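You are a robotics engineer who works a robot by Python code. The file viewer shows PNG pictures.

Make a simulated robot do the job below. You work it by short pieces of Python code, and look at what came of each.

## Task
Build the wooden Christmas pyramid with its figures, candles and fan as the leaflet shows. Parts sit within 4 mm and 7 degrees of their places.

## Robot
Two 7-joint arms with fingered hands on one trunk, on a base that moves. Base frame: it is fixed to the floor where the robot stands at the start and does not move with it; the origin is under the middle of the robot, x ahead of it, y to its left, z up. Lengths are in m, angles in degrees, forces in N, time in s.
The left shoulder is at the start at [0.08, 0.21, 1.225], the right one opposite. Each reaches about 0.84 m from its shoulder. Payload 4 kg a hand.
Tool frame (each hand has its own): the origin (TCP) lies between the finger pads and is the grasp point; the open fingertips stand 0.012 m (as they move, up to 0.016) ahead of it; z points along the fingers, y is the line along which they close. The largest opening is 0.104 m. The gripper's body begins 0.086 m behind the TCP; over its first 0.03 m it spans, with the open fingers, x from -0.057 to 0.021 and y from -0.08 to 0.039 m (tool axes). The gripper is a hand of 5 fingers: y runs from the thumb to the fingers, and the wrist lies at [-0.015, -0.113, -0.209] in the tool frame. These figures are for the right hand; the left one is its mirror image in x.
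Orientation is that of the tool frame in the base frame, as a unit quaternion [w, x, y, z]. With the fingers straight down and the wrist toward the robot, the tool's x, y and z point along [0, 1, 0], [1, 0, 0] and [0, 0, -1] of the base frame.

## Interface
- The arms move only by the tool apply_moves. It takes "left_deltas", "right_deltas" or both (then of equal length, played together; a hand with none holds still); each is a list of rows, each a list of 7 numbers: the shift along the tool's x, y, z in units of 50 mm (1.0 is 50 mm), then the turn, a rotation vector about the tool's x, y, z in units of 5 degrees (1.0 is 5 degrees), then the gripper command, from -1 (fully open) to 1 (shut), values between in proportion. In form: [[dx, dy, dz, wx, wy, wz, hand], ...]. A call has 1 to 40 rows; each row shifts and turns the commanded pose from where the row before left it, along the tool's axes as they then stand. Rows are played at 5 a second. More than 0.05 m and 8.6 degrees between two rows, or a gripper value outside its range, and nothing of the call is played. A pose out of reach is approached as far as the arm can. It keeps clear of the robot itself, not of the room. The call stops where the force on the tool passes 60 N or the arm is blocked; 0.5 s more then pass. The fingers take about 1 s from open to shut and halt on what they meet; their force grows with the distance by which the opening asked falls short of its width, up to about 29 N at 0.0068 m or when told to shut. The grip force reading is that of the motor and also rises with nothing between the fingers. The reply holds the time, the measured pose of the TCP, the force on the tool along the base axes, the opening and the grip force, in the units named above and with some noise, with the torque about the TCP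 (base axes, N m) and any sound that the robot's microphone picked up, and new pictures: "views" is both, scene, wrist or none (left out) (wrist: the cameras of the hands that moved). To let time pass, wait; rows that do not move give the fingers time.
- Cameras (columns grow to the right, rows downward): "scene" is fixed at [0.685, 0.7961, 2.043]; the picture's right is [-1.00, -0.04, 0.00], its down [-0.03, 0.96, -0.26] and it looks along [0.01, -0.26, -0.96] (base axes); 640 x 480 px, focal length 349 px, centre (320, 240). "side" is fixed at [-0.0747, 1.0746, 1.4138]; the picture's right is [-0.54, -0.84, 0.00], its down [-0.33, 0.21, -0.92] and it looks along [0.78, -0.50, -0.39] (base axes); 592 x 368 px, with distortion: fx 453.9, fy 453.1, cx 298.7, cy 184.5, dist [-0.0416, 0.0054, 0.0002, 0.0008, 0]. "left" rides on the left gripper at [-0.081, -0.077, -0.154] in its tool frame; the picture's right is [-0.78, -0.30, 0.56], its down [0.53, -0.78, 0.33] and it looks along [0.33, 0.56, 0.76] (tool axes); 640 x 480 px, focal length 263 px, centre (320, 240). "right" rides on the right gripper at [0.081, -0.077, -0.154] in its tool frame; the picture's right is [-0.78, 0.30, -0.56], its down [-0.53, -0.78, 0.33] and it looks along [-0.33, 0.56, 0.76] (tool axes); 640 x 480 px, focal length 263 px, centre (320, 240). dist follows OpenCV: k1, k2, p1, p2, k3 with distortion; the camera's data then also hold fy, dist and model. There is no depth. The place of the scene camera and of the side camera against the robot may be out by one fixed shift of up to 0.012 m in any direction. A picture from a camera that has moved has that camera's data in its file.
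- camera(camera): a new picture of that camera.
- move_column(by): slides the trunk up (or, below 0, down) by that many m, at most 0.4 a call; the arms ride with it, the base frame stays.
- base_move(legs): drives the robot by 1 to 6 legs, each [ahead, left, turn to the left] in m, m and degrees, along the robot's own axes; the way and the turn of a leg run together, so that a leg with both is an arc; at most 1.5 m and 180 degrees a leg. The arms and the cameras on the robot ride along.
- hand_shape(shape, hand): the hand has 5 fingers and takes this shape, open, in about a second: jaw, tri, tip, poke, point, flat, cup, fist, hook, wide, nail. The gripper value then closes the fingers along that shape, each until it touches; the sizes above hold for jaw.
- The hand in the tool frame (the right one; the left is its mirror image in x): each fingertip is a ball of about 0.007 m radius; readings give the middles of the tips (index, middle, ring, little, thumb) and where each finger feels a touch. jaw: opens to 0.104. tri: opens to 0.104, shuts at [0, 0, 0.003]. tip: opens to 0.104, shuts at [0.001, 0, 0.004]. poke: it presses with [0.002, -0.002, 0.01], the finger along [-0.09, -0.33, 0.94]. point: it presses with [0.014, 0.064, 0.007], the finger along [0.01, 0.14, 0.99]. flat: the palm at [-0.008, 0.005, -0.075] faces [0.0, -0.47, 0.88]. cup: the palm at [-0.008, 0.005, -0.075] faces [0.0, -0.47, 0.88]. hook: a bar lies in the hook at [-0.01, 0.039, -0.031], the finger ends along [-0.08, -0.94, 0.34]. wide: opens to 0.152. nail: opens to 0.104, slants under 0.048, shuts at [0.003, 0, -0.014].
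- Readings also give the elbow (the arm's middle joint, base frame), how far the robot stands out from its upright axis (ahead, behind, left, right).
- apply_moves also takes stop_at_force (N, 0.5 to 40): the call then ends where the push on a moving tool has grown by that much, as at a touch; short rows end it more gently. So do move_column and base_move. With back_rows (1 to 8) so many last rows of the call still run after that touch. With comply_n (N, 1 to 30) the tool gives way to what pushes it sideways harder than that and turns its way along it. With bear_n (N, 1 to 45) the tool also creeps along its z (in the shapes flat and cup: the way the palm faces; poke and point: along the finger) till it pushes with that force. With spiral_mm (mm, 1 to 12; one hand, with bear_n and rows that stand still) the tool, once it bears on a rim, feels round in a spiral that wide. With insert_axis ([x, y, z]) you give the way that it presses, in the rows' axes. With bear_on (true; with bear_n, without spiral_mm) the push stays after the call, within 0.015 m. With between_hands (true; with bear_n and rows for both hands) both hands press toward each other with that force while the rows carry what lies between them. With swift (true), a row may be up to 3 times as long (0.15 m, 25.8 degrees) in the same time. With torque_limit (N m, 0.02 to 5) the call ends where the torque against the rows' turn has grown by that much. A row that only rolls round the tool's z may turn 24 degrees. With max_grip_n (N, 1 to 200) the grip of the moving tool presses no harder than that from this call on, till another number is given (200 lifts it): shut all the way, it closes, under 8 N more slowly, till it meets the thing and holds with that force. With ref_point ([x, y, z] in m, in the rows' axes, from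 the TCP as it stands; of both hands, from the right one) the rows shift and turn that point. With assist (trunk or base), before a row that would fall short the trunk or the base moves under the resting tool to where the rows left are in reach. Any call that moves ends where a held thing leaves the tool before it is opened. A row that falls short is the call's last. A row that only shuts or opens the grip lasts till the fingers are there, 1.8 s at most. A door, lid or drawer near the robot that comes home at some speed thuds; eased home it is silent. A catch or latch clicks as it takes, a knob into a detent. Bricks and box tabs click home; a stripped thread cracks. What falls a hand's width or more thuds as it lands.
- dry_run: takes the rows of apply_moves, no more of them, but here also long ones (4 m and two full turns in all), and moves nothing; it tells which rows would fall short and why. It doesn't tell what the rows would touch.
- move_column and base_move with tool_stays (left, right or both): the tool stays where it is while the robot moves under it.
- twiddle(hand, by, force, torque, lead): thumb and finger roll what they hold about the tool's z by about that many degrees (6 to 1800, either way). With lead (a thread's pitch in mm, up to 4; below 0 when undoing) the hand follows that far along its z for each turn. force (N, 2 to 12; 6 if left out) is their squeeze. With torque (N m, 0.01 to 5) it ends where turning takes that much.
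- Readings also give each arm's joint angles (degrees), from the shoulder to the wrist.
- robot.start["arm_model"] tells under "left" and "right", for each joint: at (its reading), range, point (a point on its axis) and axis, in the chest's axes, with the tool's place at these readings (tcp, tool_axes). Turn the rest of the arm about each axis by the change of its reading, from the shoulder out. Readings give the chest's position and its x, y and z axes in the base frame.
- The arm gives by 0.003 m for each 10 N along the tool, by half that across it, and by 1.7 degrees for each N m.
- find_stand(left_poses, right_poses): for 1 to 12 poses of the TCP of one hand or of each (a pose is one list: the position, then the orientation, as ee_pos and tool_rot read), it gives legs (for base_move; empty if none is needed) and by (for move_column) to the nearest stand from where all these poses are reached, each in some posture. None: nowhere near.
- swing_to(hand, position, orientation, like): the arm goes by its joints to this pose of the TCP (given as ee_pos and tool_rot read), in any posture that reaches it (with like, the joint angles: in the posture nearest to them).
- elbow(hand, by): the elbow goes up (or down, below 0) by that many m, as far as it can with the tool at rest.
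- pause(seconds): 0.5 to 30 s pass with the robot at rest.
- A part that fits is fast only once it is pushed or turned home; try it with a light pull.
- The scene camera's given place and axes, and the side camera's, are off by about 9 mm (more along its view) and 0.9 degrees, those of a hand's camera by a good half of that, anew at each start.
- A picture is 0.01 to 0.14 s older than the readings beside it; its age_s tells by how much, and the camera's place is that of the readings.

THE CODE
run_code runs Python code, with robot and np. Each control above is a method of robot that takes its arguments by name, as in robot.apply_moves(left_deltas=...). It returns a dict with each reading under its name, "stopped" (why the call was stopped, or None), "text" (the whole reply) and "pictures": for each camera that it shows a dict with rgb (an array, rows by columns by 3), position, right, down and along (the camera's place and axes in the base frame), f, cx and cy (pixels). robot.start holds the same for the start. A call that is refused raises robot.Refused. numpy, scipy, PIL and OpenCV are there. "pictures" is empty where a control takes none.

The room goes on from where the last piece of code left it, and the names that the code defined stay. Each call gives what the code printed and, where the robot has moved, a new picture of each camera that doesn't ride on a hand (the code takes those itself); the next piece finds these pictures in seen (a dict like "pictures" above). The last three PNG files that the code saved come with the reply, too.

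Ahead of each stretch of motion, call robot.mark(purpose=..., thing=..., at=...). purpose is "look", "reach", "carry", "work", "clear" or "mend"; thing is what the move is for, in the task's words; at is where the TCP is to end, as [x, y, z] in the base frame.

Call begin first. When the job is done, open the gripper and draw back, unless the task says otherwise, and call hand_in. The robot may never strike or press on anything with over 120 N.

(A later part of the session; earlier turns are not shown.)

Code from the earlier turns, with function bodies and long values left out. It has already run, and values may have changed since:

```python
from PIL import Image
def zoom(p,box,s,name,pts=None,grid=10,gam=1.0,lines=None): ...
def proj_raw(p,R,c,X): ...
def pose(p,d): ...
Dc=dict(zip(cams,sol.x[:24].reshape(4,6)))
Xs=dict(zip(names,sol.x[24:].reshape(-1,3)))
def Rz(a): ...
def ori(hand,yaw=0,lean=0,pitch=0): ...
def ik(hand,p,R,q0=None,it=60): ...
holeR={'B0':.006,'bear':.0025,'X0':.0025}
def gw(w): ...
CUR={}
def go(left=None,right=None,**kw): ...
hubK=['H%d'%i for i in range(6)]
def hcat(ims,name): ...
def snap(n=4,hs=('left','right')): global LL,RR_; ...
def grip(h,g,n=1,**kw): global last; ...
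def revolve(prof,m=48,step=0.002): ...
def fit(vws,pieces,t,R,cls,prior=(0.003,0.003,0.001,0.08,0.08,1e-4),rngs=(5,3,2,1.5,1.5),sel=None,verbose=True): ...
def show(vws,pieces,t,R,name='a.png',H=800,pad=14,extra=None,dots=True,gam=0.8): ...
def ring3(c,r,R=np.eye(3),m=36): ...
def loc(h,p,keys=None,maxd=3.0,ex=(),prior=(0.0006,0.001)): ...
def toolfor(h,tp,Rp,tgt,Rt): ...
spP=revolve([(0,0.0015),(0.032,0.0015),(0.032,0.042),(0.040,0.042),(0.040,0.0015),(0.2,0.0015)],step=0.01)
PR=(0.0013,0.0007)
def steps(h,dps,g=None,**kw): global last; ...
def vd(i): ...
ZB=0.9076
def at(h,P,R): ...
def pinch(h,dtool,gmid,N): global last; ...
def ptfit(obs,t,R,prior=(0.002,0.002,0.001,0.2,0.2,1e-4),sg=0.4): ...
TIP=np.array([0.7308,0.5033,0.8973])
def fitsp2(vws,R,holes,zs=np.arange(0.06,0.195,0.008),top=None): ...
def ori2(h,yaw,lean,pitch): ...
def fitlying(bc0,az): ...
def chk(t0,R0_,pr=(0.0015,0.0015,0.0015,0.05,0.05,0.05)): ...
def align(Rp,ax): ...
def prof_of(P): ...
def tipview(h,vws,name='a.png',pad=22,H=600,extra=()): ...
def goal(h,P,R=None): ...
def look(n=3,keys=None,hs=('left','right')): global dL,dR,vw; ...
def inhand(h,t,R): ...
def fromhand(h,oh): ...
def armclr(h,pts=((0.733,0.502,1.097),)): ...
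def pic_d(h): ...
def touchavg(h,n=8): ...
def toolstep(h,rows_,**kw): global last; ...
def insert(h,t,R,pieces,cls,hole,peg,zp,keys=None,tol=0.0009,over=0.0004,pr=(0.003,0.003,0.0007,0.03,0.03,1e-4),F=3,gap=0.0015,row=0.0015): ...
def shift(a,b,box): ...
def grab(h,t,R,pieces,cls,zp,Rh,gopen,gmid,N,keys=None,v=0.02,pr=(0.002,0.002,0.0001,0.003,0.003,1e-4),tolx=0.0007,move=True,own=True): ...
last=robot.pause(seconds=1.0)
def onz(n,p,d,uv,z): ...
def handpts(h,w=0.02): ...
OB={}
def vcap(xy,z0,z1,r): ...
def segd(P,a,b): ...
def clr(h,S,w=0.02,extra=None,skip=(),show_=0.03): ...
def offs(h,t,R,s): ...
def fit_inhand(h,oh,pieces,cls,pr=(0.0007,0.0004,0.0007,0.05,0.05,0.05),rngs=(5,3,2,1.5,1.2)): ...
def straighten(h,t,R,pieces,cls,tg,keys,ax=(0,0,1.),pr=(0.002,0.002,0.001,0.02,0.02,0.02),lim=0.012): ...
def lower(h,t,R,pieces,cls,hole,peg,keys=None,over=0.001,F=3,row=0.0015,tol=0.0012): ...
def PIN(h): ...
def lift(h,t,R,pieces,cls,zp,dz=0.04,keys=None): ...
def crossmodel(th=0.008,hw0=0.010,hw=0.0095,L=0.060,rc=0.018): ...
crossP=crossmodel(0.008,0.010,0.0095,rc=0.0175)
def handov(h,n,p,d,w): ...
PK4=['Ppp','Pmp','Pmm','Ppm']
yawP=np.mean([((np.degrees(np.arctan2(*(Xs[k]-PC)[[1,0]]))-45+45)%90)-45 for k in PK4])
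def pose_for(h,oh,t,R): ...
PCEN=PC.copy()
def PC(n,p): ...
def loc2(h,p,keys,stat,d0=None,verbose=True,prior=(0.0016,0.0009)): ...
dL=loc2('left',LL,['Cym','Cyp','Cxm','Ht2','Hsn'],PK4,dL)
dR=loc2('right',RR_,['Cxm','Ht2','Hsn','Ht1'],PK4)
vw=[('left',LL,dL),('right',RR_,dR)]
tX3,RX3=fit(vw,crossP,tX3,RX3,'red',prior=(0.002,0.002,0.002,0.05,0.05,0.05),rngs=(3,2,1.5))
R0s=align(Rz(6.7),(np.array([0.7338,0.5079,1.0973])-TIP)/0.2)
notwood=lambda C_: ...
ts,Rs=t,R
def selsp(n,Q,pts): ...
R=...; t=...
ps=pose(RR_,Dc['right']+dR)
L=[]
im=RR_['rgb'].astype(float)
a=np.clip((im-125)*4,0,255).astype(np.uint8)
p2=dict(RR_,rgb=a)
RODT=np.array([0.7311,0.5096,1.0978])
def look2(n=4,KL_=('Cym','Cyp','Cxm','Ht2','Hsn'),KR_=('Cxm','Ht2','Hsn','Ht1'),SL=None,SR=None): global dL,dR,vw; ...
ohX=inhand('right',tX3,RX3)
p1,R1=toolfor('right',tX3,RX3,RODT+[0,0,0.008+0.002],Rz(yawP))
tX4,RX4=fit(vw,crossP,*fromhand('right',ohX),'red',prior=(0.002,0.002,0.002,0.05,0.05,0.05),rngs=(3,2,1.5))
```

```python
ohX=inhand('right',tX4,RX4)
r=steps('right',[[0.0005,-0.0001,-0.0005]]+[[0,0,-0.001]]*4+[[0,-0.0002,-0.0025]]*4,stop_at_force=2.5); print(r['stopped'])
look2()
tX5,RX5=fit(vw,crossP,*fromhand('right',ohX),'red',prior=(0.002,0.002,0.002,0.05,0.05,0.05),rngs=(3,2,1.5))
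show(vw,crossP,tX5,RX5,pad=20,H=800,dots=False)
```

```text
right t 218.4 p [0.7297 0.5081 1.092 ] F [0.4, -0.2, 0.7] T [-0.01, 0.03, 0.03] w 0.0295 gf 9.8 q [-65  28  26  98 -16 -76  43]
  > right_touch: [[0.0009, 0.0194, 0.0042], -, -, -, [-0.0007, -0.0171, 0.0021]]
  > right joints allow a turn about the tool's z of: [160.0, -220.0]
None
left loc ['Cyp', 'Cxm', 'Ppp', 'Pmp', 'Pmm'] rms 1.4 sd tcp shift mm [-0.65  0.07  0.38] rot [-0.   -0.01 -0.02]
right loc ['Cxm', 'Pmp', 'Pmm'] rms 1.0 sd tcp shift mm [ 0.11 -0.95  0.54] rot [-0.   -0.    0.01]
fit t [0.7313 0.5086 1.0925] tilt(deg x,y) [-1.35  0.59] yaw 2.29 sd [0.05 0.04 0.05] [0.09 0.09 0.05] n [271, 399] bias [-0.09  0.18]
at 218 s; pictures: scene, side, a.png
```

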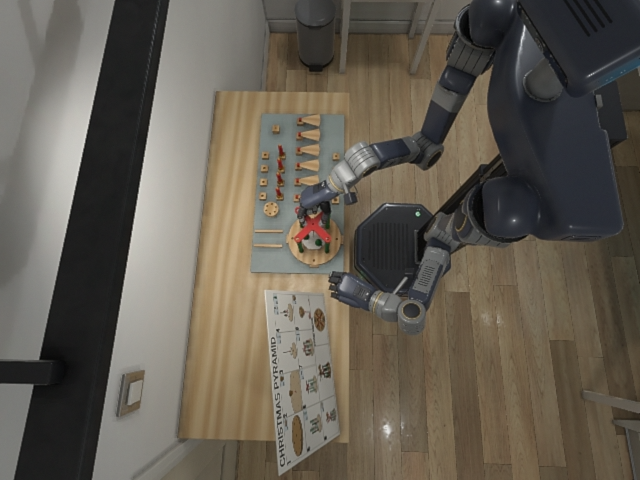

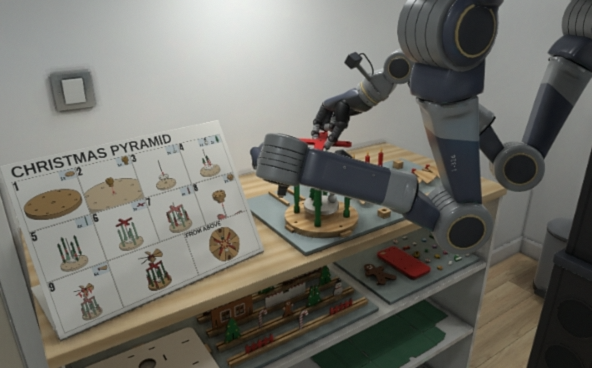

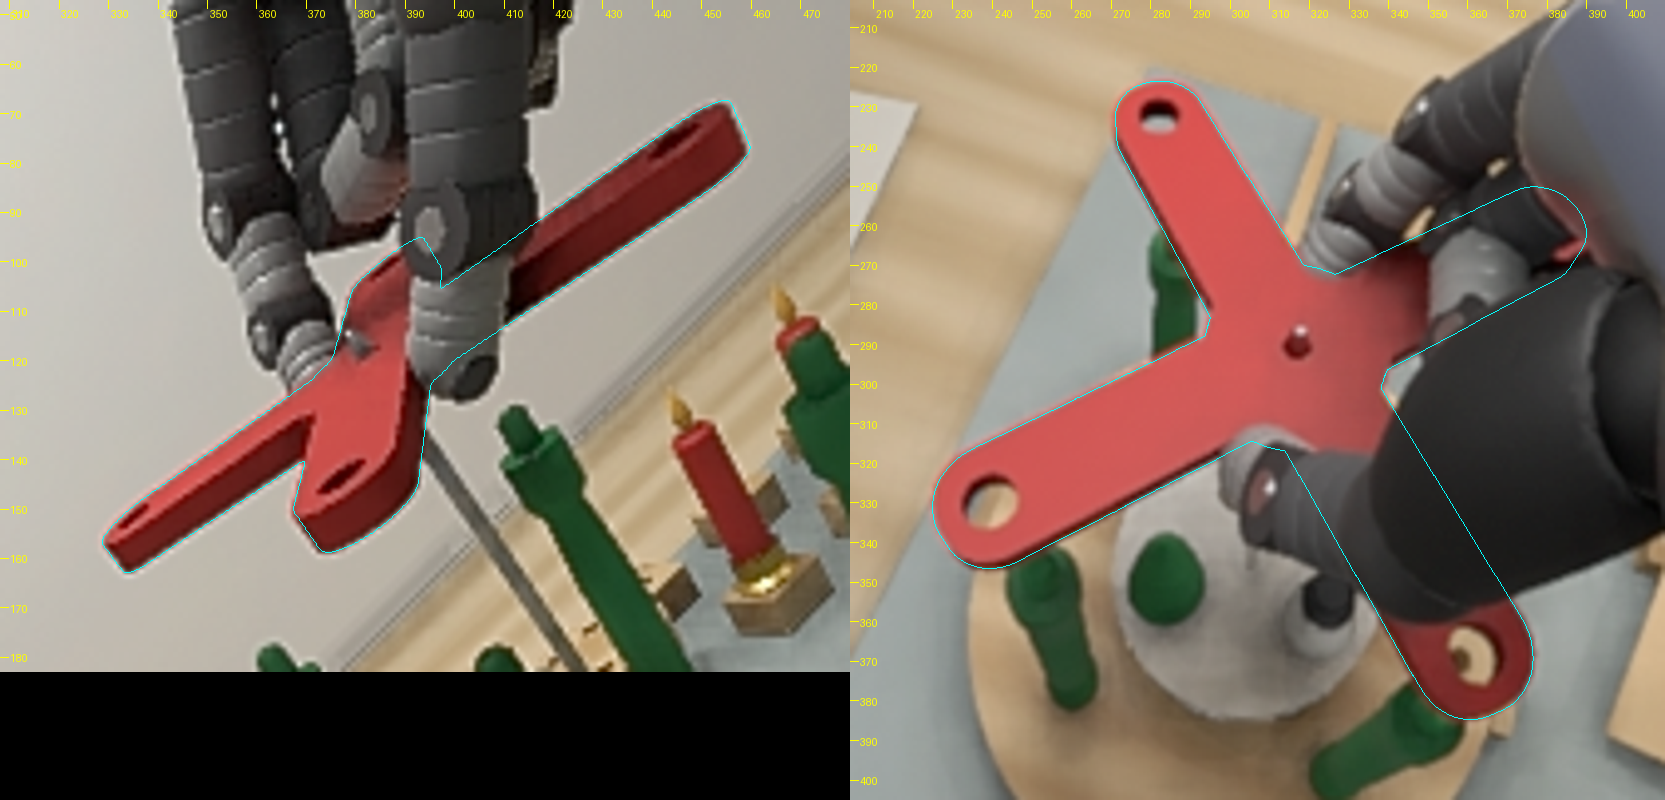

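```python
ohX=inhand('right',tX5,RX5)
ZTOP=0.9075+0.1407
p1,R1=toolfor('right',tX5,RX5,np.r_[PCEN[:2],ZTOP+0.003+0.008],Rz(yawP)); print(p1-CUR['right'][0])
r=go(right=[(p1,R1,1.0)],v=0.008,w=2,stop_at_force=4); print(r['stopped'])
look2()
tX6,RX6=fit(vw,crossP,*fromhand('right',ohX),'red',prior=(0.002,0.002,0.002,0.05,0.05,0.05),rngs=(3,2,1.5))
def pegerr(t,R):
    out=[]
    for k,a in zip(PK4,(45,135,225,315)):
        hb=t+R@np.array([0.0601*np.cos(np.radians(a)),0.0601*np.sin(np.radians(a)),-0.008]); out.append(hb-np.r_[Xs[k][:2],ZTOP])
    out=np.array(out); print('hole - peg (mm)',{k:(o*1000).round(1).tolist() for k,o in zip(PK4,out)}); return out
pegerr(tX6,RX6)
show(vw,crossP,tX6,RX6,pad=20,H=800,dots=False,extra=[ring3(np.r_[Xs[k][:2],ZTOP-0.002],0.0036,np.eye(3)) for k in PK4])
```

```text
[-0.001  -0.0056 -0.0333]
right t 220.3 p [0.7296 0.5026 1.0586] F [0.6, -0.1, -1.2] T [0.0, -0.03, 0.02] w 0.0294 gf 9.8 q [-65  24  26  97 -14 -72  46]
  > right_touch: [[0.0013, 0.0189, 0.0043], -, -, -, [0.0013, -0.0179, 0.0022]]
  > right joints allow a turn about the tool's z of: [160.0, -220.0]
None
left loc ['Cyp', 'Cxm', 'Ppp', 'Pmp', 'Pmm'] rms 1.3 sd tcp shift mm [-0.48 -0.11  0.73] rot [-0.   -0.01 -0.02]
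right loc ['Cxm', 'Ht2', 'Pmp', 'Pmm'] rms 1.6 sd tcp shift mm [ 0.05 -0.2   0.28] rot [ 0.01  0.   -0.02]
fit t [0.7308 0.5043 1.06  ] tilt(deg x,y) [ 0.73 -1.16] yaw -0.16 sd [0.05 0.05 0.06] [0.1  0.09 0.05] n [273, 401] bias [-0.06  0.08]
hole - peg (mm) {'Ppp': [1.3, 0.7, 4.1], 'Pmp': [1.3, 2.4, 5.2], 'Pmm': [-0.5, 2.4, 3.5], 'Ppm': [-0.7, 0.6, 2.4]}
at 220 s; pictures: scene, side, a.png
```

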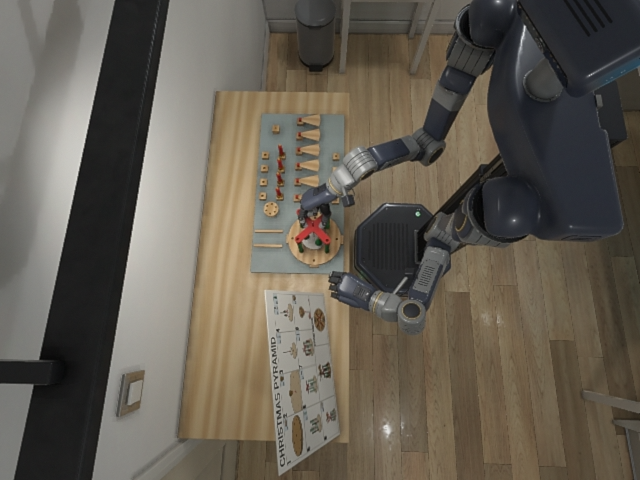

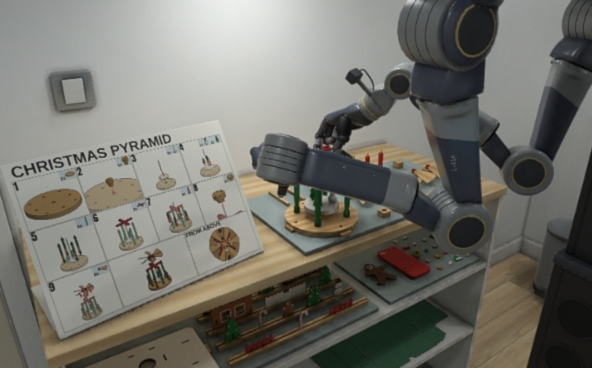

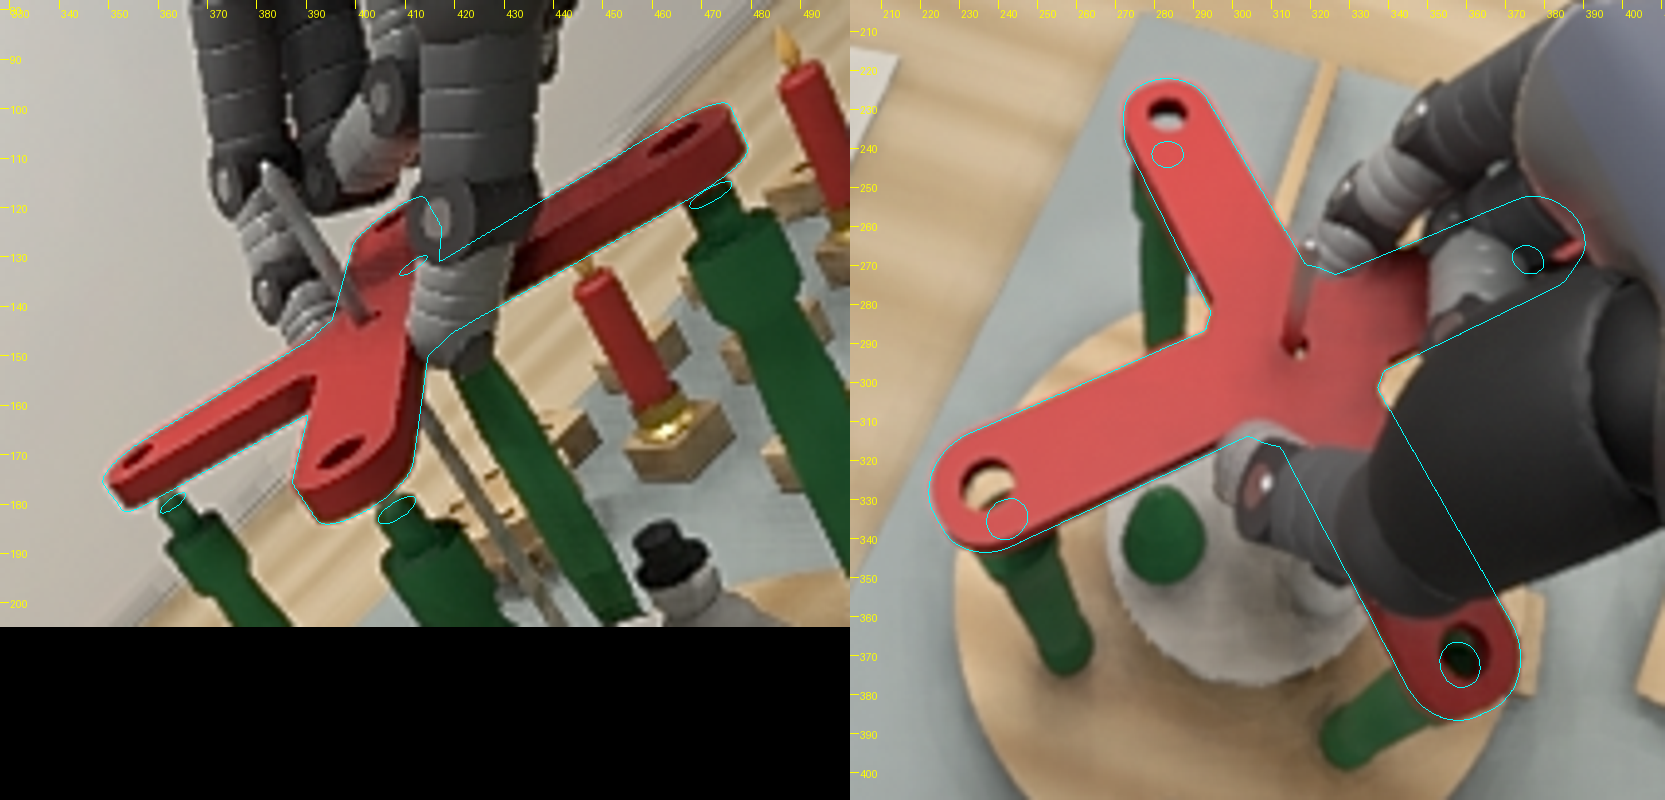

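```python
ohX=inhand('right',tX6,RX6)
p1,R1=toolfor('right',tX6,RX6,np.r_[PCEN[:2],ZTOP+0.002+0.008],Rz(yawP)); print(p1-CUR['right'][0])
r=go(right=[(p1,R1,1.0)],v=0.002,w=1.0,ease=False)
look2()
tX7,RX7=fit(vw,crossP,*fromhand('right',ohX),'red',prior=(0.002,0.002,0.002,0.05,0.05,0.05),rngs=(3,2,1.5))
E=pegerr(tX7,RX7)
show(vw,crossP,tX7,RX7,pad=20,H=800,dots=False,extra=[ring3(np.r_[Xs[k][:2],ZTOP-0.002],0.0036,np.eye(3)) for k in PK4])
```

```text
[-0.0004 -0.0014 -0.0018]
right t 220.8 p [0.728  0.5006 1.0562] F [0.6, -0.1, -0.4] T [-0.02, 0.0, 0.04] w 0.0294 gf 10.0 q [-65  23  26  97 -14 -72  44]
  > right_touch: [[0.0, 0.0195, 0.0046], -, -, -, [0.0008, -0.0178, 0.0021]]
  > right joints allow a turn about the tool's z of: [160.0, -220.0]
left loc ['Cyp', 'Cxm', 'Ppp', 'Pmp', 'Pmm'] rms 1.4 sd tcp shift mm [-0.57 -0.14  0.71] rot [-0.01 -0.01 -0.01]
right loc ['Cxm', 'Ht2', 'Pmp', 'Pmm'] rms 1.0 sd tcp shift mm [0.53 0.08 1.19] rot [ 0. -0. -0.]
fit t [0.7298 0.5026 1.0581] tilt(deg x,y) [0.29 0.07] yaw 0.73 sd [0.06 0.05 0.06] [0.1  0.09 0.05] n [280, 394] bias [-0.   0.1]
hole - peg (mm) {'Ppp': [-0.3, -0.5, 1.6], 'Pmp': [-0.3, -0.1, 2.0], 'Pmm': [-0.8, -0.1, 2.1], 'Ppm': [-1.0, -0.6, 1.7]}
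at 221 s; pictures: scene, side, a.png
```

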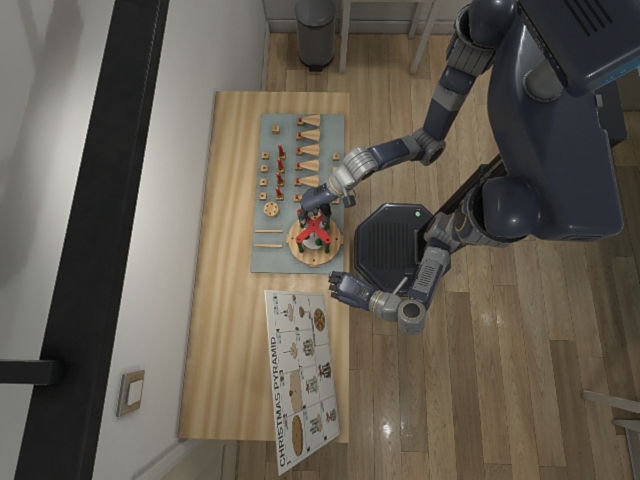

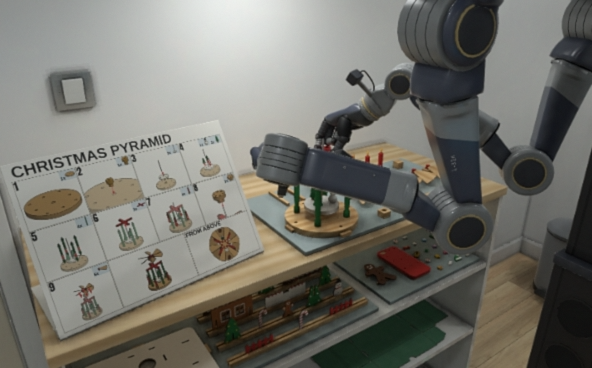

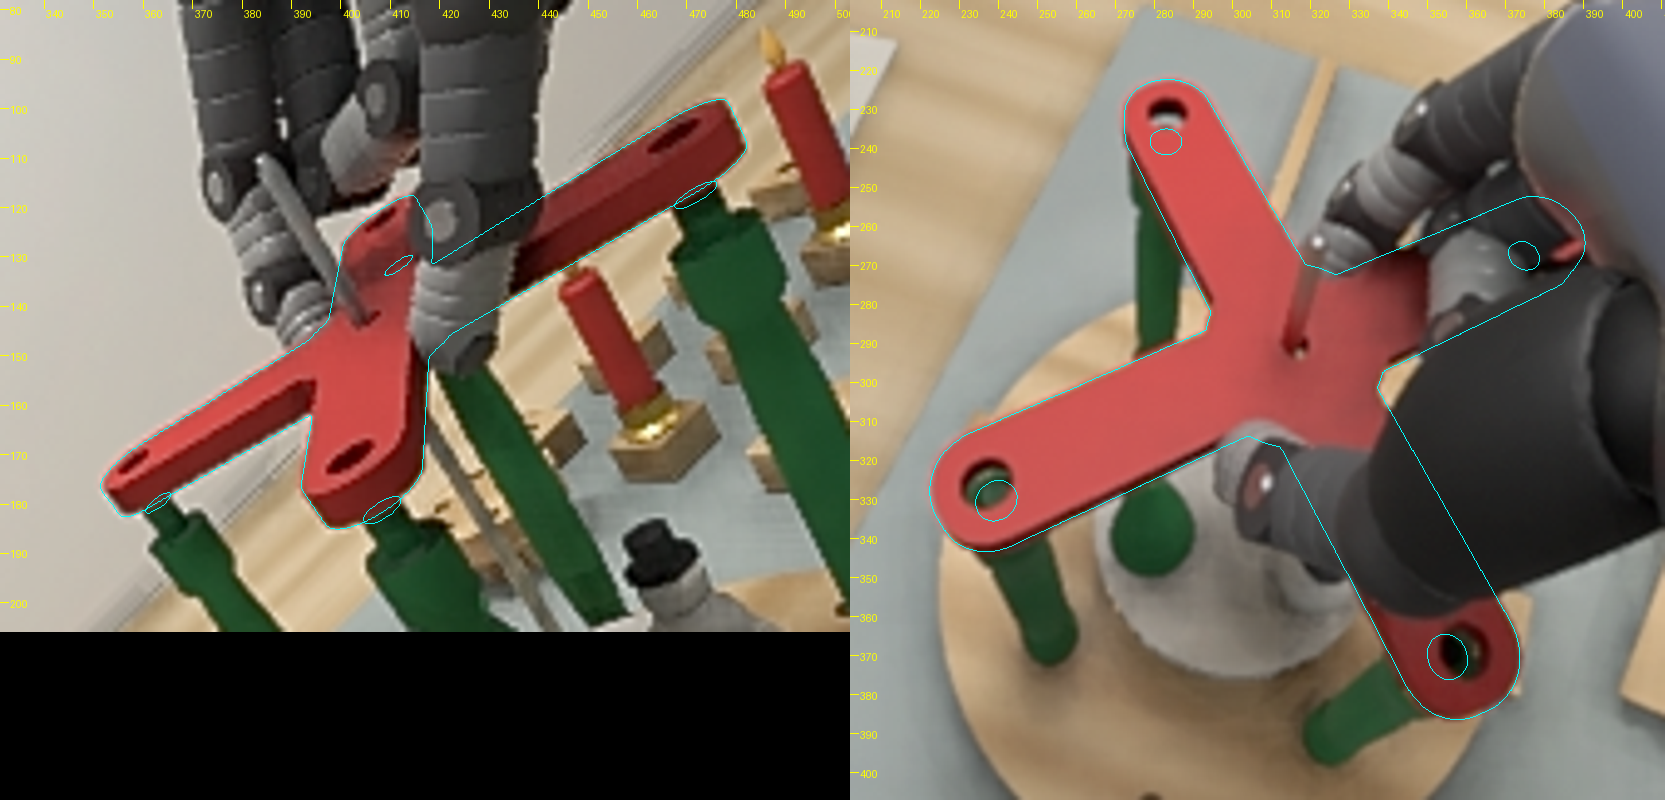

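```python
ohX=inhand('right',tX7,RX7); e=-E.mean(0)
r=steps('right',[[e[0],e[1],-0.0005]]+[[0,0,-0.001]]*4+[[0,0,-0.0015]]*6,stop_at_force=3.5); print(r['stopped'])
look2()
tX8,RX8=fit(vw,crossP,*fromhand('right',ohX),'red',prior=(0.002,0.002,0.002,0.05,0.05,0.05),rngs=(4,3,2,1.5))
E=pegerr(tX8,RX8)
show(vw,crossP,tX8,RX8,pad=20,H=800,dots=False)
```

```text
right t 223.3 p [0.7304 0.5009 1.0445] F [-1.1, 0.4, 0.9] T [0.01, 0.02, -0.02] w 0.0294 gf 10.0 q [-65  22  26  96 -14 -69  45]
  > right_touch: [[0.0009, 0.019, 0.0033], -, -, -, [-0.0003, -0.0183, 0.0014]]
  > right joints allow a turn about the tool's z of: [160.0, -210.0]
None
left loc ['Cyp', 'Cxm', 'Ppp', 'Pmp', 'Pmm'] rms 1.2 sd tcp shift mm [-0.52 -0.12  0.65] rot [ 0.   -0.01 -0.02]
right loc ['Cxm', 'Pmp', 'Pmm'] rms 0.7 sd tcp shift mm [-0.66 -0.37  1.45] rot [ 0.    0.   -0.01]
fit t [0.7315 0.5024 1.0453] tilt(deg x,y) [0.17 0.03] yaw 1.15 sd [0.05 0.05 0.07] [0.12 0.11 0.05] n [261, 393] bias [0.02 0.36]
hole - peg (mm) {'Ppp': [1.1, -0.4, -11.0], 'Pmp': [1.1, -0.6, -10.8], 'Pmm': [1.3, -0.6, -10.7], 'Ppm': [1.0, -0.5, -11.0]}
at 223 s; pictures: scene, side, a.png
```

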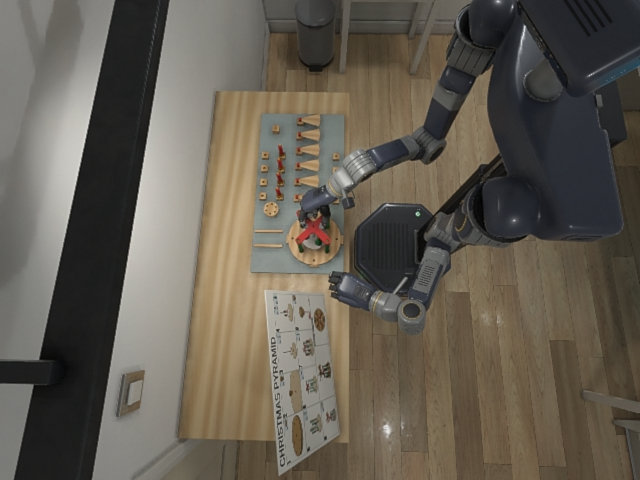

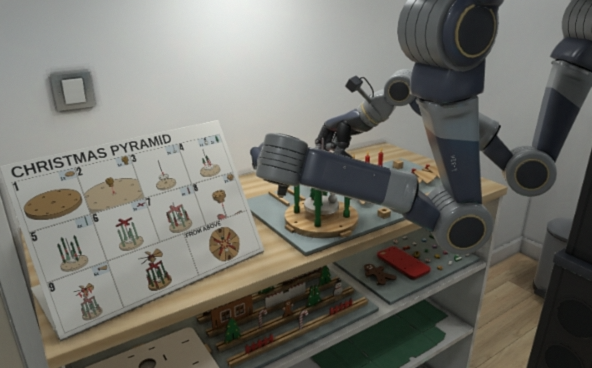

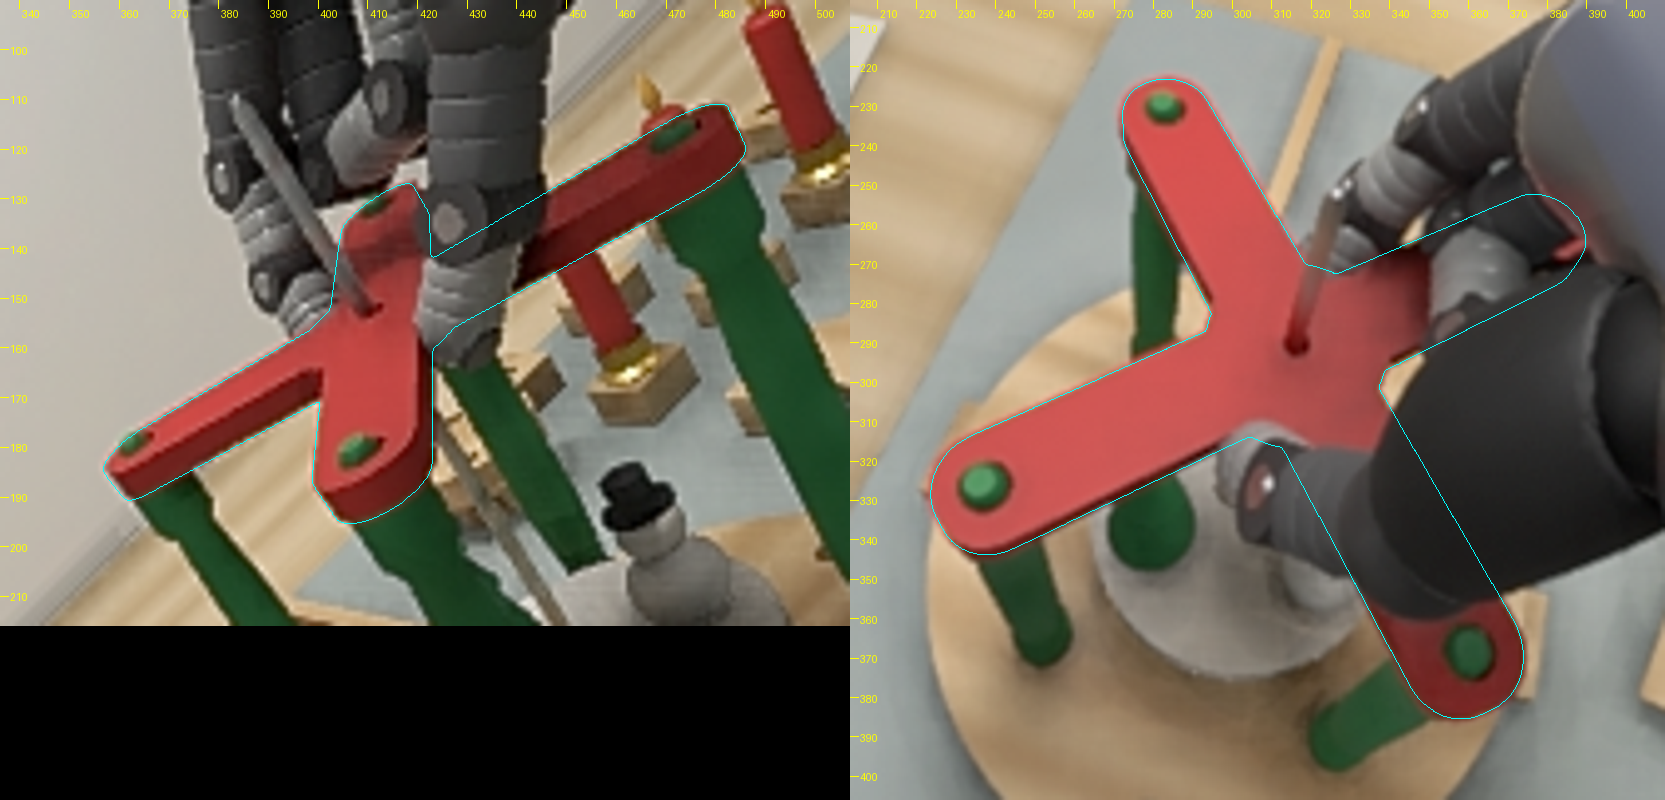

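```python
OB['crossA']=(np.r_[Xs['Pmm'][:2],1.0415],np.r_[Xs['Ppp'][:2],1.0415],0.0105); OB['crossB']=(np.r_[Xs['Pmp'][:2],1.0415],np.r_[Xs['Ppm'][:2],1.0415],0.0105)
OB['rod']=vcap((0.7305,0.503),0.93,1.097,0.002)
SH={'left':np.array([0.367,0.567,1.357]),'right':np.array([0.367,0.147,1.357])}
for h in SH: 
    p,R=CUR[h]; s=1 if h=='right' else -1; w=p+R@[-0.015*s,-0.113,-0.209]; e=np.array(last[h+'_elbow']); print(h,np.linalg.norm(e-SH[h]),np.linalg.norm(e-w))
```

```text
left 0.30012767283274633 0.3020101892827753
right 0.2977695249685568 0.3039395288535191
at 223 s; pictures: none, as the robot has not moved
```

```python
CH=np.array(last['chest position'])
def elbow_est(h,w,out=22):
    s=SH[h]; v=w-s; D=min(np.linalg.norm(v),0.598); v=v/np.linalg.norm(v); rr=np.sqrt(max(0.3**2-(D/2)**2,0))
    dn=np.array([0,0,-1.]); dn-=v*(dn@v); dn/=np.linalg.norm(dn); sd=np.cross(v,dn); sd*=np.sign(sd[1])*(1 if h=='left' else -1)
    return s+v*D/2+rr*(dn*np.cos(np.radians(out))+sd*np.sin(np.radians(out)))
def clr2(h,p,R,w=0.02,skip=(),extra=None):
    P,Rr=handpts(h,w)
    if extra is not None: P=np.vstack([P,extra[0]]); Rr=np.r_[Rr,extra[1]]
    Q=p+P@R.T; s=1 if h=='right' else -1; wr=p+R@[-0.015*s,-0.113,-0.209]; e=elbow_est(h,wr)
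    F=wr+np.linspace(0,1,25)[:,None]*(e-wr); Q=np.vstack([Q,F]); Rr=np.r_[Rr,np.linspace(0.04,0.055,25)]
    out={k:(segd(Q,a,b)-Rr-r).min() for k,(a,b,r) in OB.items() if k not in skip}; k=min(out,key=out.get); return out[k],k
def scan(h,P,yaws,leans,w=0.024,skip=()):
    q0=np.array(last[h+'_joint angles'])
    for ln in leans:
        row=[]
        for yw in yaws:
            R=ori(h,yw,ln); p=at(h,P,R); c,k=clr2(h,p,R,w,skip); q,e,m,_=ik(h,p-CH,R,q0,it=40)
            row.append('%4d: %3d %-7s m%3d%s'%(yw,c*1000,k[:7],m,'!' if e>0.002 else ' '))
        print(' lean',ln,' | '.join(row))
ZP=0.040
print('R pick cand1'); scan('right',np.r_[Xs['cand1'][:2],ZB+ZP],(0,20,40,60),(15,25,35),skip=('cand1',))
print('R Cym'); scan('right',Xs['Cym']+[0,0,ZP],(-15,0,15),(15,25,35))
print('R Cxp'); scan('right',Xs['Cxp']+[0,0,ZP],(45,60,75,90),(15,25,35))
print('L pick cand4'); scan('left',np.r_[Xs['cand4'][:2],ZB+ZP],(-70,-50,-30,-10),(15,25,35),skip=('cand4','cand1','cand2'))
print('L pick cand3'); scan('left',np.r_[Xs['cand3'][:2],ZB+ZP],(-70,-50,-30,-10),(15,25,35),skip=('cand4','cand3','cand1','cand2'))
print('L Cyp'); scan('left',Xs['Cyp']+[0,0,ZP],(-15,0,15,30),(15,25,35))
print('L Cxm'); scan('left',Xs['Cxm']+[0,0,ZP],(45,60,75,90),(15,25,35))
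```

```text
R pick cand1
 lean 15    0:  38 cand2   m 48  |   20:  32 cand2   m 39  |   40:  25 cand2   m 30  |   60:  12 cand2   m 24 
 lean 25    0:  38 cand2   m 46  |   20:  32 cand2   m 35  |   40:  25 cand2   m 27  |   60:  17 cand2   m 19 
 lean 35    0:  39 cand2   m 44  |   20:  32 cand2   m 32  |   40:  26 cand2   m 26  |   60:  20 cand2   m  0!
R Cym
 lean 15  -15:   6 Pmm     m 43  |    0:  18 Pmm     m 49  |   15:   7 Ppm     m 51 
 lean 25  -15:  12 Pmm     m 46  |    0:  21 Pmm     m 51  |   15:  13 Ppm     m 55 
 lean 35  -15:  15 Pmm     m 47  |    0:  23 Pmm     m 52  |   15:  17 Ppm     m 58 
R Cxp
 lean 15   45: -18 Ppm     m 51  |   60:  -6 Ppm     m 42  |   75:   6 Ppm     m 26  |   90:  17 Ppm     m  0!
 lean 25   45: -11 Ppm     m 46  |   60:   1 Ppm     m 30  |   75:  12 Ppm     m  0! |   90:  21 Ppm     m  0!
 lean 35   45:  -4 Ppm     m 38  |   60:   6 Ppm     m 12  |   75:  15 Ppm     m  0! |   90:  23 Ppm     m  0!
L pick cand4
 lean 15  -70:   4 cand3   m 28  |  -50:   1 rod     m 48  |  -30:  -4 rod     m 61  |  -10:  10 rod     m 61 
 lean 25  -70:  10 cand3   m  0! |  -50:   9 rod     m 36  |  -30:  -5 rod     m 55  |  -10: -12 rod     m 67 
 lean 35  -70:  14 cand3   m  0! |  -50:  18 rod     m 20  |  -30:   5 rod     m 47  |  -10: -21 rod     m 64 
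L pick cand3
 lean 15  -70:  19 rod     m 22  |  -50:   0 rod     m 44  |  -30:   8 rod     m 57  |  -10:  33 rod     m 62 
 lean 25  -70:  44 rod     m  0! |  -50:  -2 rod     m 32  |  -30: -13 rod     m 52  |  -10:   9 rod     m 63 
 lean 35  -70:  35 rod     m  0! |  -50:   2 rod     m 15  |  -30: -25 rod     m 45  |  -10: -17 rod     m 61 
L Cyp
 lean 15  -15:   5 Ppp     m 36  |    0:  16 Ppp     m 43  |   15:   8 Pmp     m 39  |   30:  -4 Pmp     m 37 
 lean 25  -15:  12 Ppp     m 33  |    0:  18 leaflet m 40  |   15:  14 Pmp     m 41  |   30:   3 Pmp     m 37 
 lean 35  -15:   4 leaflet m 31  |    0:   4 leaflet m 38  |   15:   4 leaflet m 45  |   30:   7 Pmp     m 40 
L Cxm
 lean 15   45: -13 Pmp     m 16  |   60:  -4 Pmp     m  0! |   75:   5 Pmp     m  0! |   90:  16 Pmp     m 17 
 lean 25   45:  -8 Pmp     m 12  |   60:   0 Pmp     m  0! |   75:  11 Pmp     m  0! |   90:  20 Pmp     m 20 
 lean 35   45:  -5 Pmp     m 14  |   60:   5 Pmp     m  0  |   75:  15 Pmp     m  0! |   90:  22 Pmp     m 21
at 223 s; pictures: none, as the robot has not moved
```

```python
ZP=0.044
print('R Cxm neg'); scan('right',Xs['Cxm']+[0,0,ZP],(60,75,90),(-30,-40,-50))
print('R pick cand2 neg'); scan('right',np.r_[Xs['cand2'][:2],ZB+ZP],(45,60,75,90),(-30,-40,-50),skip=('cand1','cand2'))
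print('L Cxp'); scan('left',Xs['Cxp']+[0,0,ZP],(-70,-80,-90),(15,20,25),skip=('cand4',))
print('L pick cand4'); scan('left',np.r_[Xs['cand4'][:2],ZB+ZP],(-80,-60,10,25),(15,20,25),skip=('cand4','cand1','cand2'))
print('L pick cand3'); scan('left',np.r_[Xs['cand3'][:2],ZB+ZP],(-70,-10,0,10,25),(15,20,25),skip=('cand4','cand3','cand1','cand2'))
print('L Cyp'); scan('left',Xs['Cyp']+[0,0,ZP],(-5,0,5),(15,20,25))
```

```text
R Cxm neg
 lean -30   60:  -5 crossB  m 45  |   75:   1 crossB  m 48  |   90:   7 Pmp     m 52 
 lean -40   60:   3 Pmp     m 44  |   75:  10 Pmp     m 47  |   90:  19 Pmp     m 50 
 lean -50   60:  11 Pmp     m 42  |   75:  20 Pmp     m 45  |   90:  24 Pmp     m 48 
R pick cand2 neg
 lean -30   45:  -5 cand3   m 60  |   60: -15 cand3   m 56  |   75:  -4 cand3   m 48  |   90:   7 cand3   m 38 
 lean -40   45:  -9 cand3   m 62  |   60: -12 cand3   m 60  |   75:  -1 cand3   m 59  |   90:   9 cand3   m 46 
 lean -50   45:  -9 cand3   m 64  |   60: -10 cand3   m 60  |   75:   0 cand3   m 61  |   90:  10 cand3   m 45 
L Cxp
 lean 15  -70:   4 Ppp     m 32  |  -80:  12 Ppp     m 28  |  -90:  16 Ppm     m 24 
 lean 20  -70:   8 Ppp     m 30  |  -80:  15 Ppp     m 25  |  -90:  18 Ppm     m 21 
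 lean 25  -70:  10 Ppp     m 27  |  -80:  17 Ppp     m 22  |  -90:  20 Ppm     m 12 
L pick cand4
 lean 15  -80:   0 cand3   m 14  |  -60:  10 rod     m 40  |   10:  26 crossB  m  0! |   25:  31 cand3   m  0!
 lean 20  -80:   1 cand3   m  0! |  -60:  14 rod     m 32  |   10:  15 crossB  m  0! |   25:  25 crossB  m  0!
 lean 25  -80:   3 cand3   m  0! |  -60:  16 cand3   m 23  |   10:   5 crossB  m  0! |   25:  16 crossB  m  0!
L pick cand3
 lean 15  -70:  21 rod     m 23  |  -10:  34 rod     m 61  |    0:  39 crossA  m  0! |   10:  44 crossA  m  0! |   25:  53 crossA  m  0!
 lean 20  -70:  33 rod     m  9  |  -10:  23 rod     m 64  |    0:  34 crossA  m  0! |   10:  38 crossA  m  0! |   25:  48 crossA  m  0!
 lean 25  -70:  46 rod     m  0! |  -10:  11 rod     m 64  |    0:  28 crossA  m  0! |   10:  32 crossA  m  0! |   25:  43 crossA  m  0!
L Cyp
 lean 15   -5:  13 Ppp     m 40  |    0:  16 Ppp     m 42  |    5:  16 Pmp     m 41 
 lean 20   -5:  16 Ppp     m 39  |    0:  19 Ppp     m 41  |    5:  18 Pmp     m 42 
 lean 25   -5:  18 Ppp     m 37  |    0:  19 leaflet m 40  |    5:  16 leaflet m 42
at 223 s; pictures: none, as the robot has not moved
```

```python
ZP=0.042
candR=revolve([(0.0115,0.0067),(0.060,0.0067),(0.062,0.0045)],step=0.004)
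g=gw(0.044); g2=gw(0.024)
pR,RRc=CUR['right']
RCa=ori('right',8,25,-1.2); PCa=np.r_[Xs['cand1'][:2],ZB+ZP]; pC=at('right',PCa,RCa)
W0=[(pR+[0.001,0,0.014],RRc,g),(pR+[0.001,-0.03,0.036],RRc,g)]
W=[((0.745,0.41,1.095),RRc,g),((0.83,0.26,1.06),RCa,g2),(pC+[0,-0.004,0.075],RCa,g2),(pC+[0,0,0.05],RCa,g2)]
S=go(right=W0+W,dry=True,v=0.035,blend=0.01); clr('right',S['right'][1:],w=0.04)
robot.mark(purpose='clear',thing='red cross',at=list(map(float,W0[1][0])))
r=grip('right',g)
r=go(right=W0,v=0.012,blend=0.005,ease=False)
robot.mark(purpose='reach',thing='first candle',at=list(map(float,pC)))
r=go(right=W,v=0.035,blend=0.02)
Xs['Hp1']=np.array([0.9212,0.2000,ZB]); holeR['Hp1']=0.004
KP=['Hp1','Hp2','Hp3','Hp4']+hubK
snap(4); dL=loc2('left',LL,['Cym','Cyp','Cxm'],PK4,dL); dR=loc('right',RR_,keys=KP,prior=PR,maxd=4); vw=[('left',LL,dL),('right',RR_,dR)]
tXf,RXf=fit([vw[0]],crossP,np.r_[PCEN[:2],1.0455],Rz(yawP),'red',prior=(0.0005,0.0005,0.002,0.05,0.05,0.05),rngs=(3,2,1.5))
tC,RC_=fit([vw[1]],candR,np.r_[Xs['cand1'][:2],ZB],np.eye(3),'red',prior=(0.002,0.002,0.0001,0.005,0.005,1e-4),rngs=(3,2,1.5,1.2))
show([vw[1]],candR,tC,RC_,pad=20)
hcat([Image.fromarray(LL['rgb']),Image.fromarray(RR_['rgb'])],'b.png')
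```

```text
13 rows; every row is in reach
right fingertips at the last pose, as now bent (base frame): [[0.881, 0.204, 1.001], [0.861, 0.165, 1.053], [0.86, 0.148, 1.052], [0.861, 0.134, 1.052], [0.838, 0.197, 1.0]]
zmin 0.9922; crossA 0.015 (row 0 at [0.0, -0.027, 0.003]); crossB 0.016 (row 0 at [0.001, 0.027, 0.004]); cand1 0.017 (row 11 at [0.0, -0.027, 0.003]); Pmm 0.022 (row 0 at [0.0, -0.027, 0.003]); Ppm 0.022 (row 0 at [0.001, 0.027, 0.004]); rod 0.029 (row 0 at [0.0, -0.027, 0.003])
right t 224.7 p [0.7306 0.5009 1.0431] F [-0.1, 0.2, 0.0] T [0.03, 0.0, 0.0] w 0.0447 gf 0.0 q [-65  22  26  96 -14 -69  45]
  > left_mean force: [0.09, -0.11, -0.21]
  > right_mean force: [-0.08, 0.26, 0.63]
  > right joints allow a turn about the tool's z of: [160.0, -210.0]
  tips [[-0.0001, 0.0292, 0.0047], [0.0005, -0.0304, 0.0032]]
right t 226.1 p [0.7301 0.4717 1.0803] F [-0.8, 0.0, -0.3] T [-0.02, -0.03, -0.04] w 0.0447 gf 0.1 q [-62  23  27 103 -11 -77  40]
  > right joints allow a turn about the tool's z of: [170.0, -220.0]
right t 228.7 p [0.8619 0.1958 1.004 ] F [-0.2, -0.1, 0.1] T [-0.02, 0.02, 0.0] w 0.0231 gf 0.0 q [-19  32  42  80  17 -80 -22]
  > right joints allow a turn about the tool's z of: [150.0, -90.0]
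left loc ['Cyp', 'Cxm', 'Ppp', 'Pmp', 'Pmm'] rms 1.1 sd tcp shift mm [-0.41  0.73  2.44] rot [ 0.   -0.01 -0.02]
right loc ['Hp2', 'Hp3', 'Hp4', 'H1', 'H2', 'H3', 'H4', 'H5'] rms 0.17 tcp shift mm [0.21 0.28 0.6 ] rot [-0.05 -0.02  0.08]
fit t [0.7305 0.5026 1.0457] tilt(deg x,y) [0.08 0.21] yaw 0.78 sd [0.39 0.24 0.18] [0.13 0.12 0.12] n [312] bias [0.03]
fit t [0.8613 0.1989 0.9076] tilt(deg x,y) [-0.    0.01] yaw -0.00 sd [0.35 0.34 0.1 ] [0.24 0.28 0.01] n [22] bias [-0.07]
at 229 s; pictures: scene, side, a.png, b.png
```

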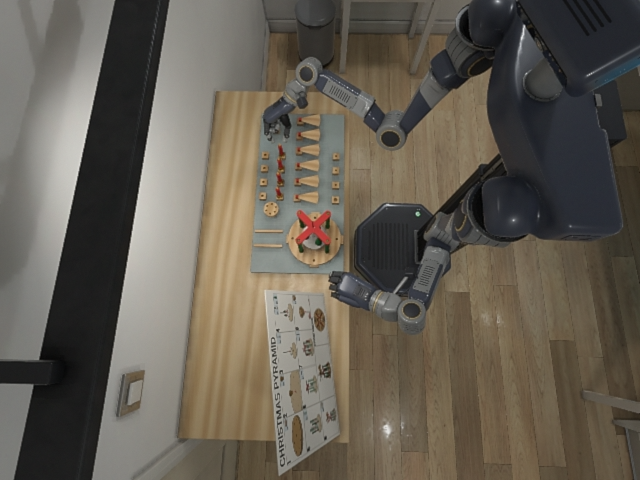

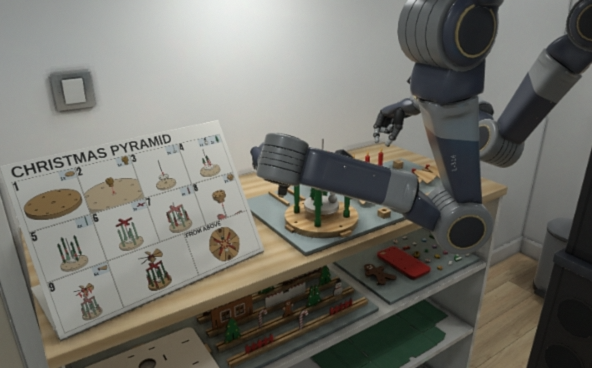

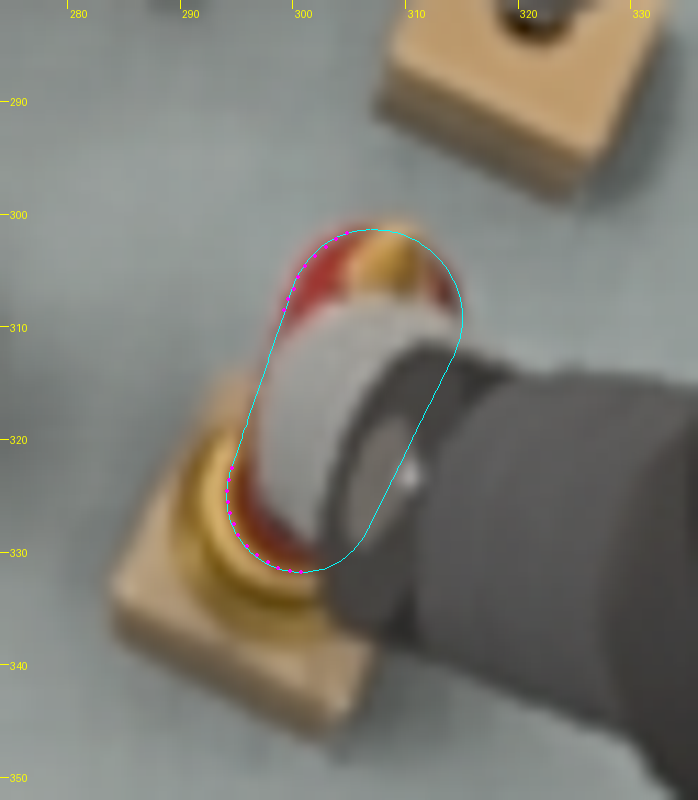

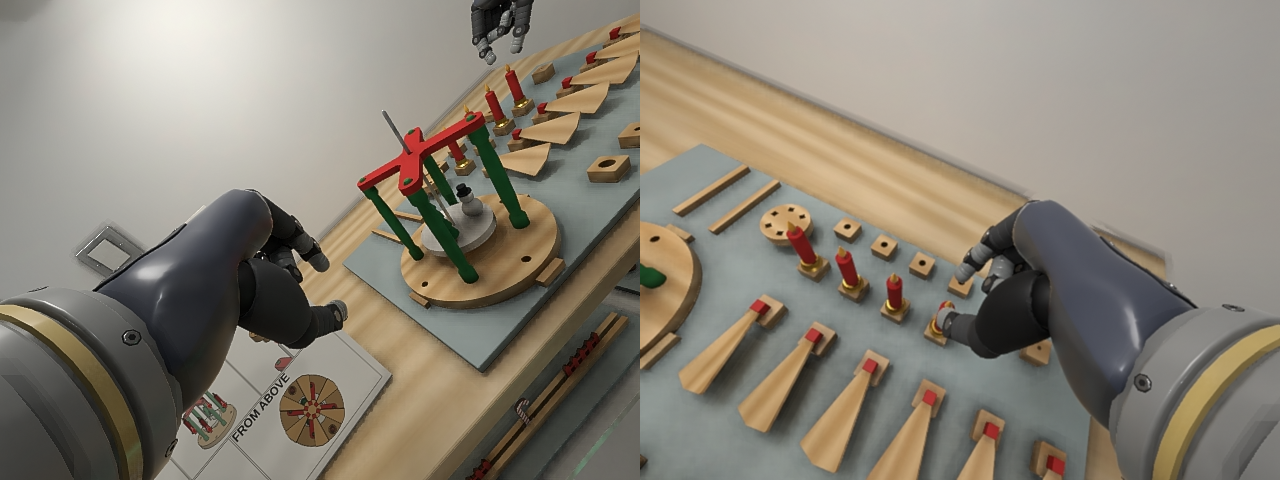

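```python
CB={}
for i in (2,3,4):
    t,R=fit([vw[1]],candR,np.r_[Xs['cand%d'%i][:2],ZB],np.eye(3),'red',prior=(0.002,0.002,0.0001,0.003,0.003,1e-4),rngs=(3,2,1.5,1.2)); CB[i]=t
CB[1]=tC
pg,Rg=goal('right',np.r_[0.8611,0.1994,ZB+ZP],RCa); print(pg-CUR['right'][0])
r=go(right=[(pg,Rg,gw(0.023))],v=0.018)
snap(4); dR=loc('right',RR_,keys=KP,prior=PR,maxd=4); vw=[('left',LL,dL),('right',RR_,dR)]
tC,RC_=fit([vw[1]],candR,CB[1],np.eye(3),'red',prior=(0.002,0.002,0.0001,0.003,0.003,1e-4),rngs=(3,2,1.5,1.2))
q,pe,a,sa=offs('right',tC,RC_,0)
show([vw[1]],candR,tC,RC_,pad=20)
```

```text
fit t [0.8603 0.251  0.9076] tilt(deg x,y) [-0.01 -0.01] yaw 0.00 sd [0.2  0.17 0.1 ] [0.15 0.16 0.01] n [68] bias [-0.11]
fit t [0.8593 0.303  0.9076] tilt(deg x,y) [-0.02 -0.02] yaw -0.00 sd [0.16 0.2  0.1 ] [0.16 0.15 0.01] n [75] bias [-0.09]
fit t [0.8584 0.3552 0.9076] tilt(deg x,y) [ 0.03 -0.02] yaw 0.00 sd [0.15 0.22 0.1 ] [0.16 0.15 0.01] n [83] bias [-0.06]
[-0.0009  0.0022 -0.0511]
right t 230.0 p [0.8596 0.1989 0.9534] F [-0.1, 0.2, 0.0] T [0.0, 0.03, -0.03] w 0.0234 gf 0.1 q [-19  29  43  74  20 -73 -26]
  > right joints allow a turn about the tool's z of: [140.0, -80.0]
right loc ['Hp2', 'Hp3', 'Hp4', 'H1', 'H2', 'H3', 'H4', 'H5'] rms 0.15 tcp shift mm [ 0.87 -0.65  0.38] rot [-0.01 -0.01  0.01]
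fit t [0.8617 0.1988 0.9076] tilt(deg x,y) [0.   0.03] yaw -0.00 sd [0.3  0.12 0.1 ] [0.14 0.17 0.01] n [63] bias [0.01]
axis in tool [ 0.422  0.018 -0.906] pinch at s=42.3 mm y 1.27 perp 0.78 perp dir [-0.91  0.   -0.42]
at 230 s; pictures: scene, side, a.png
```

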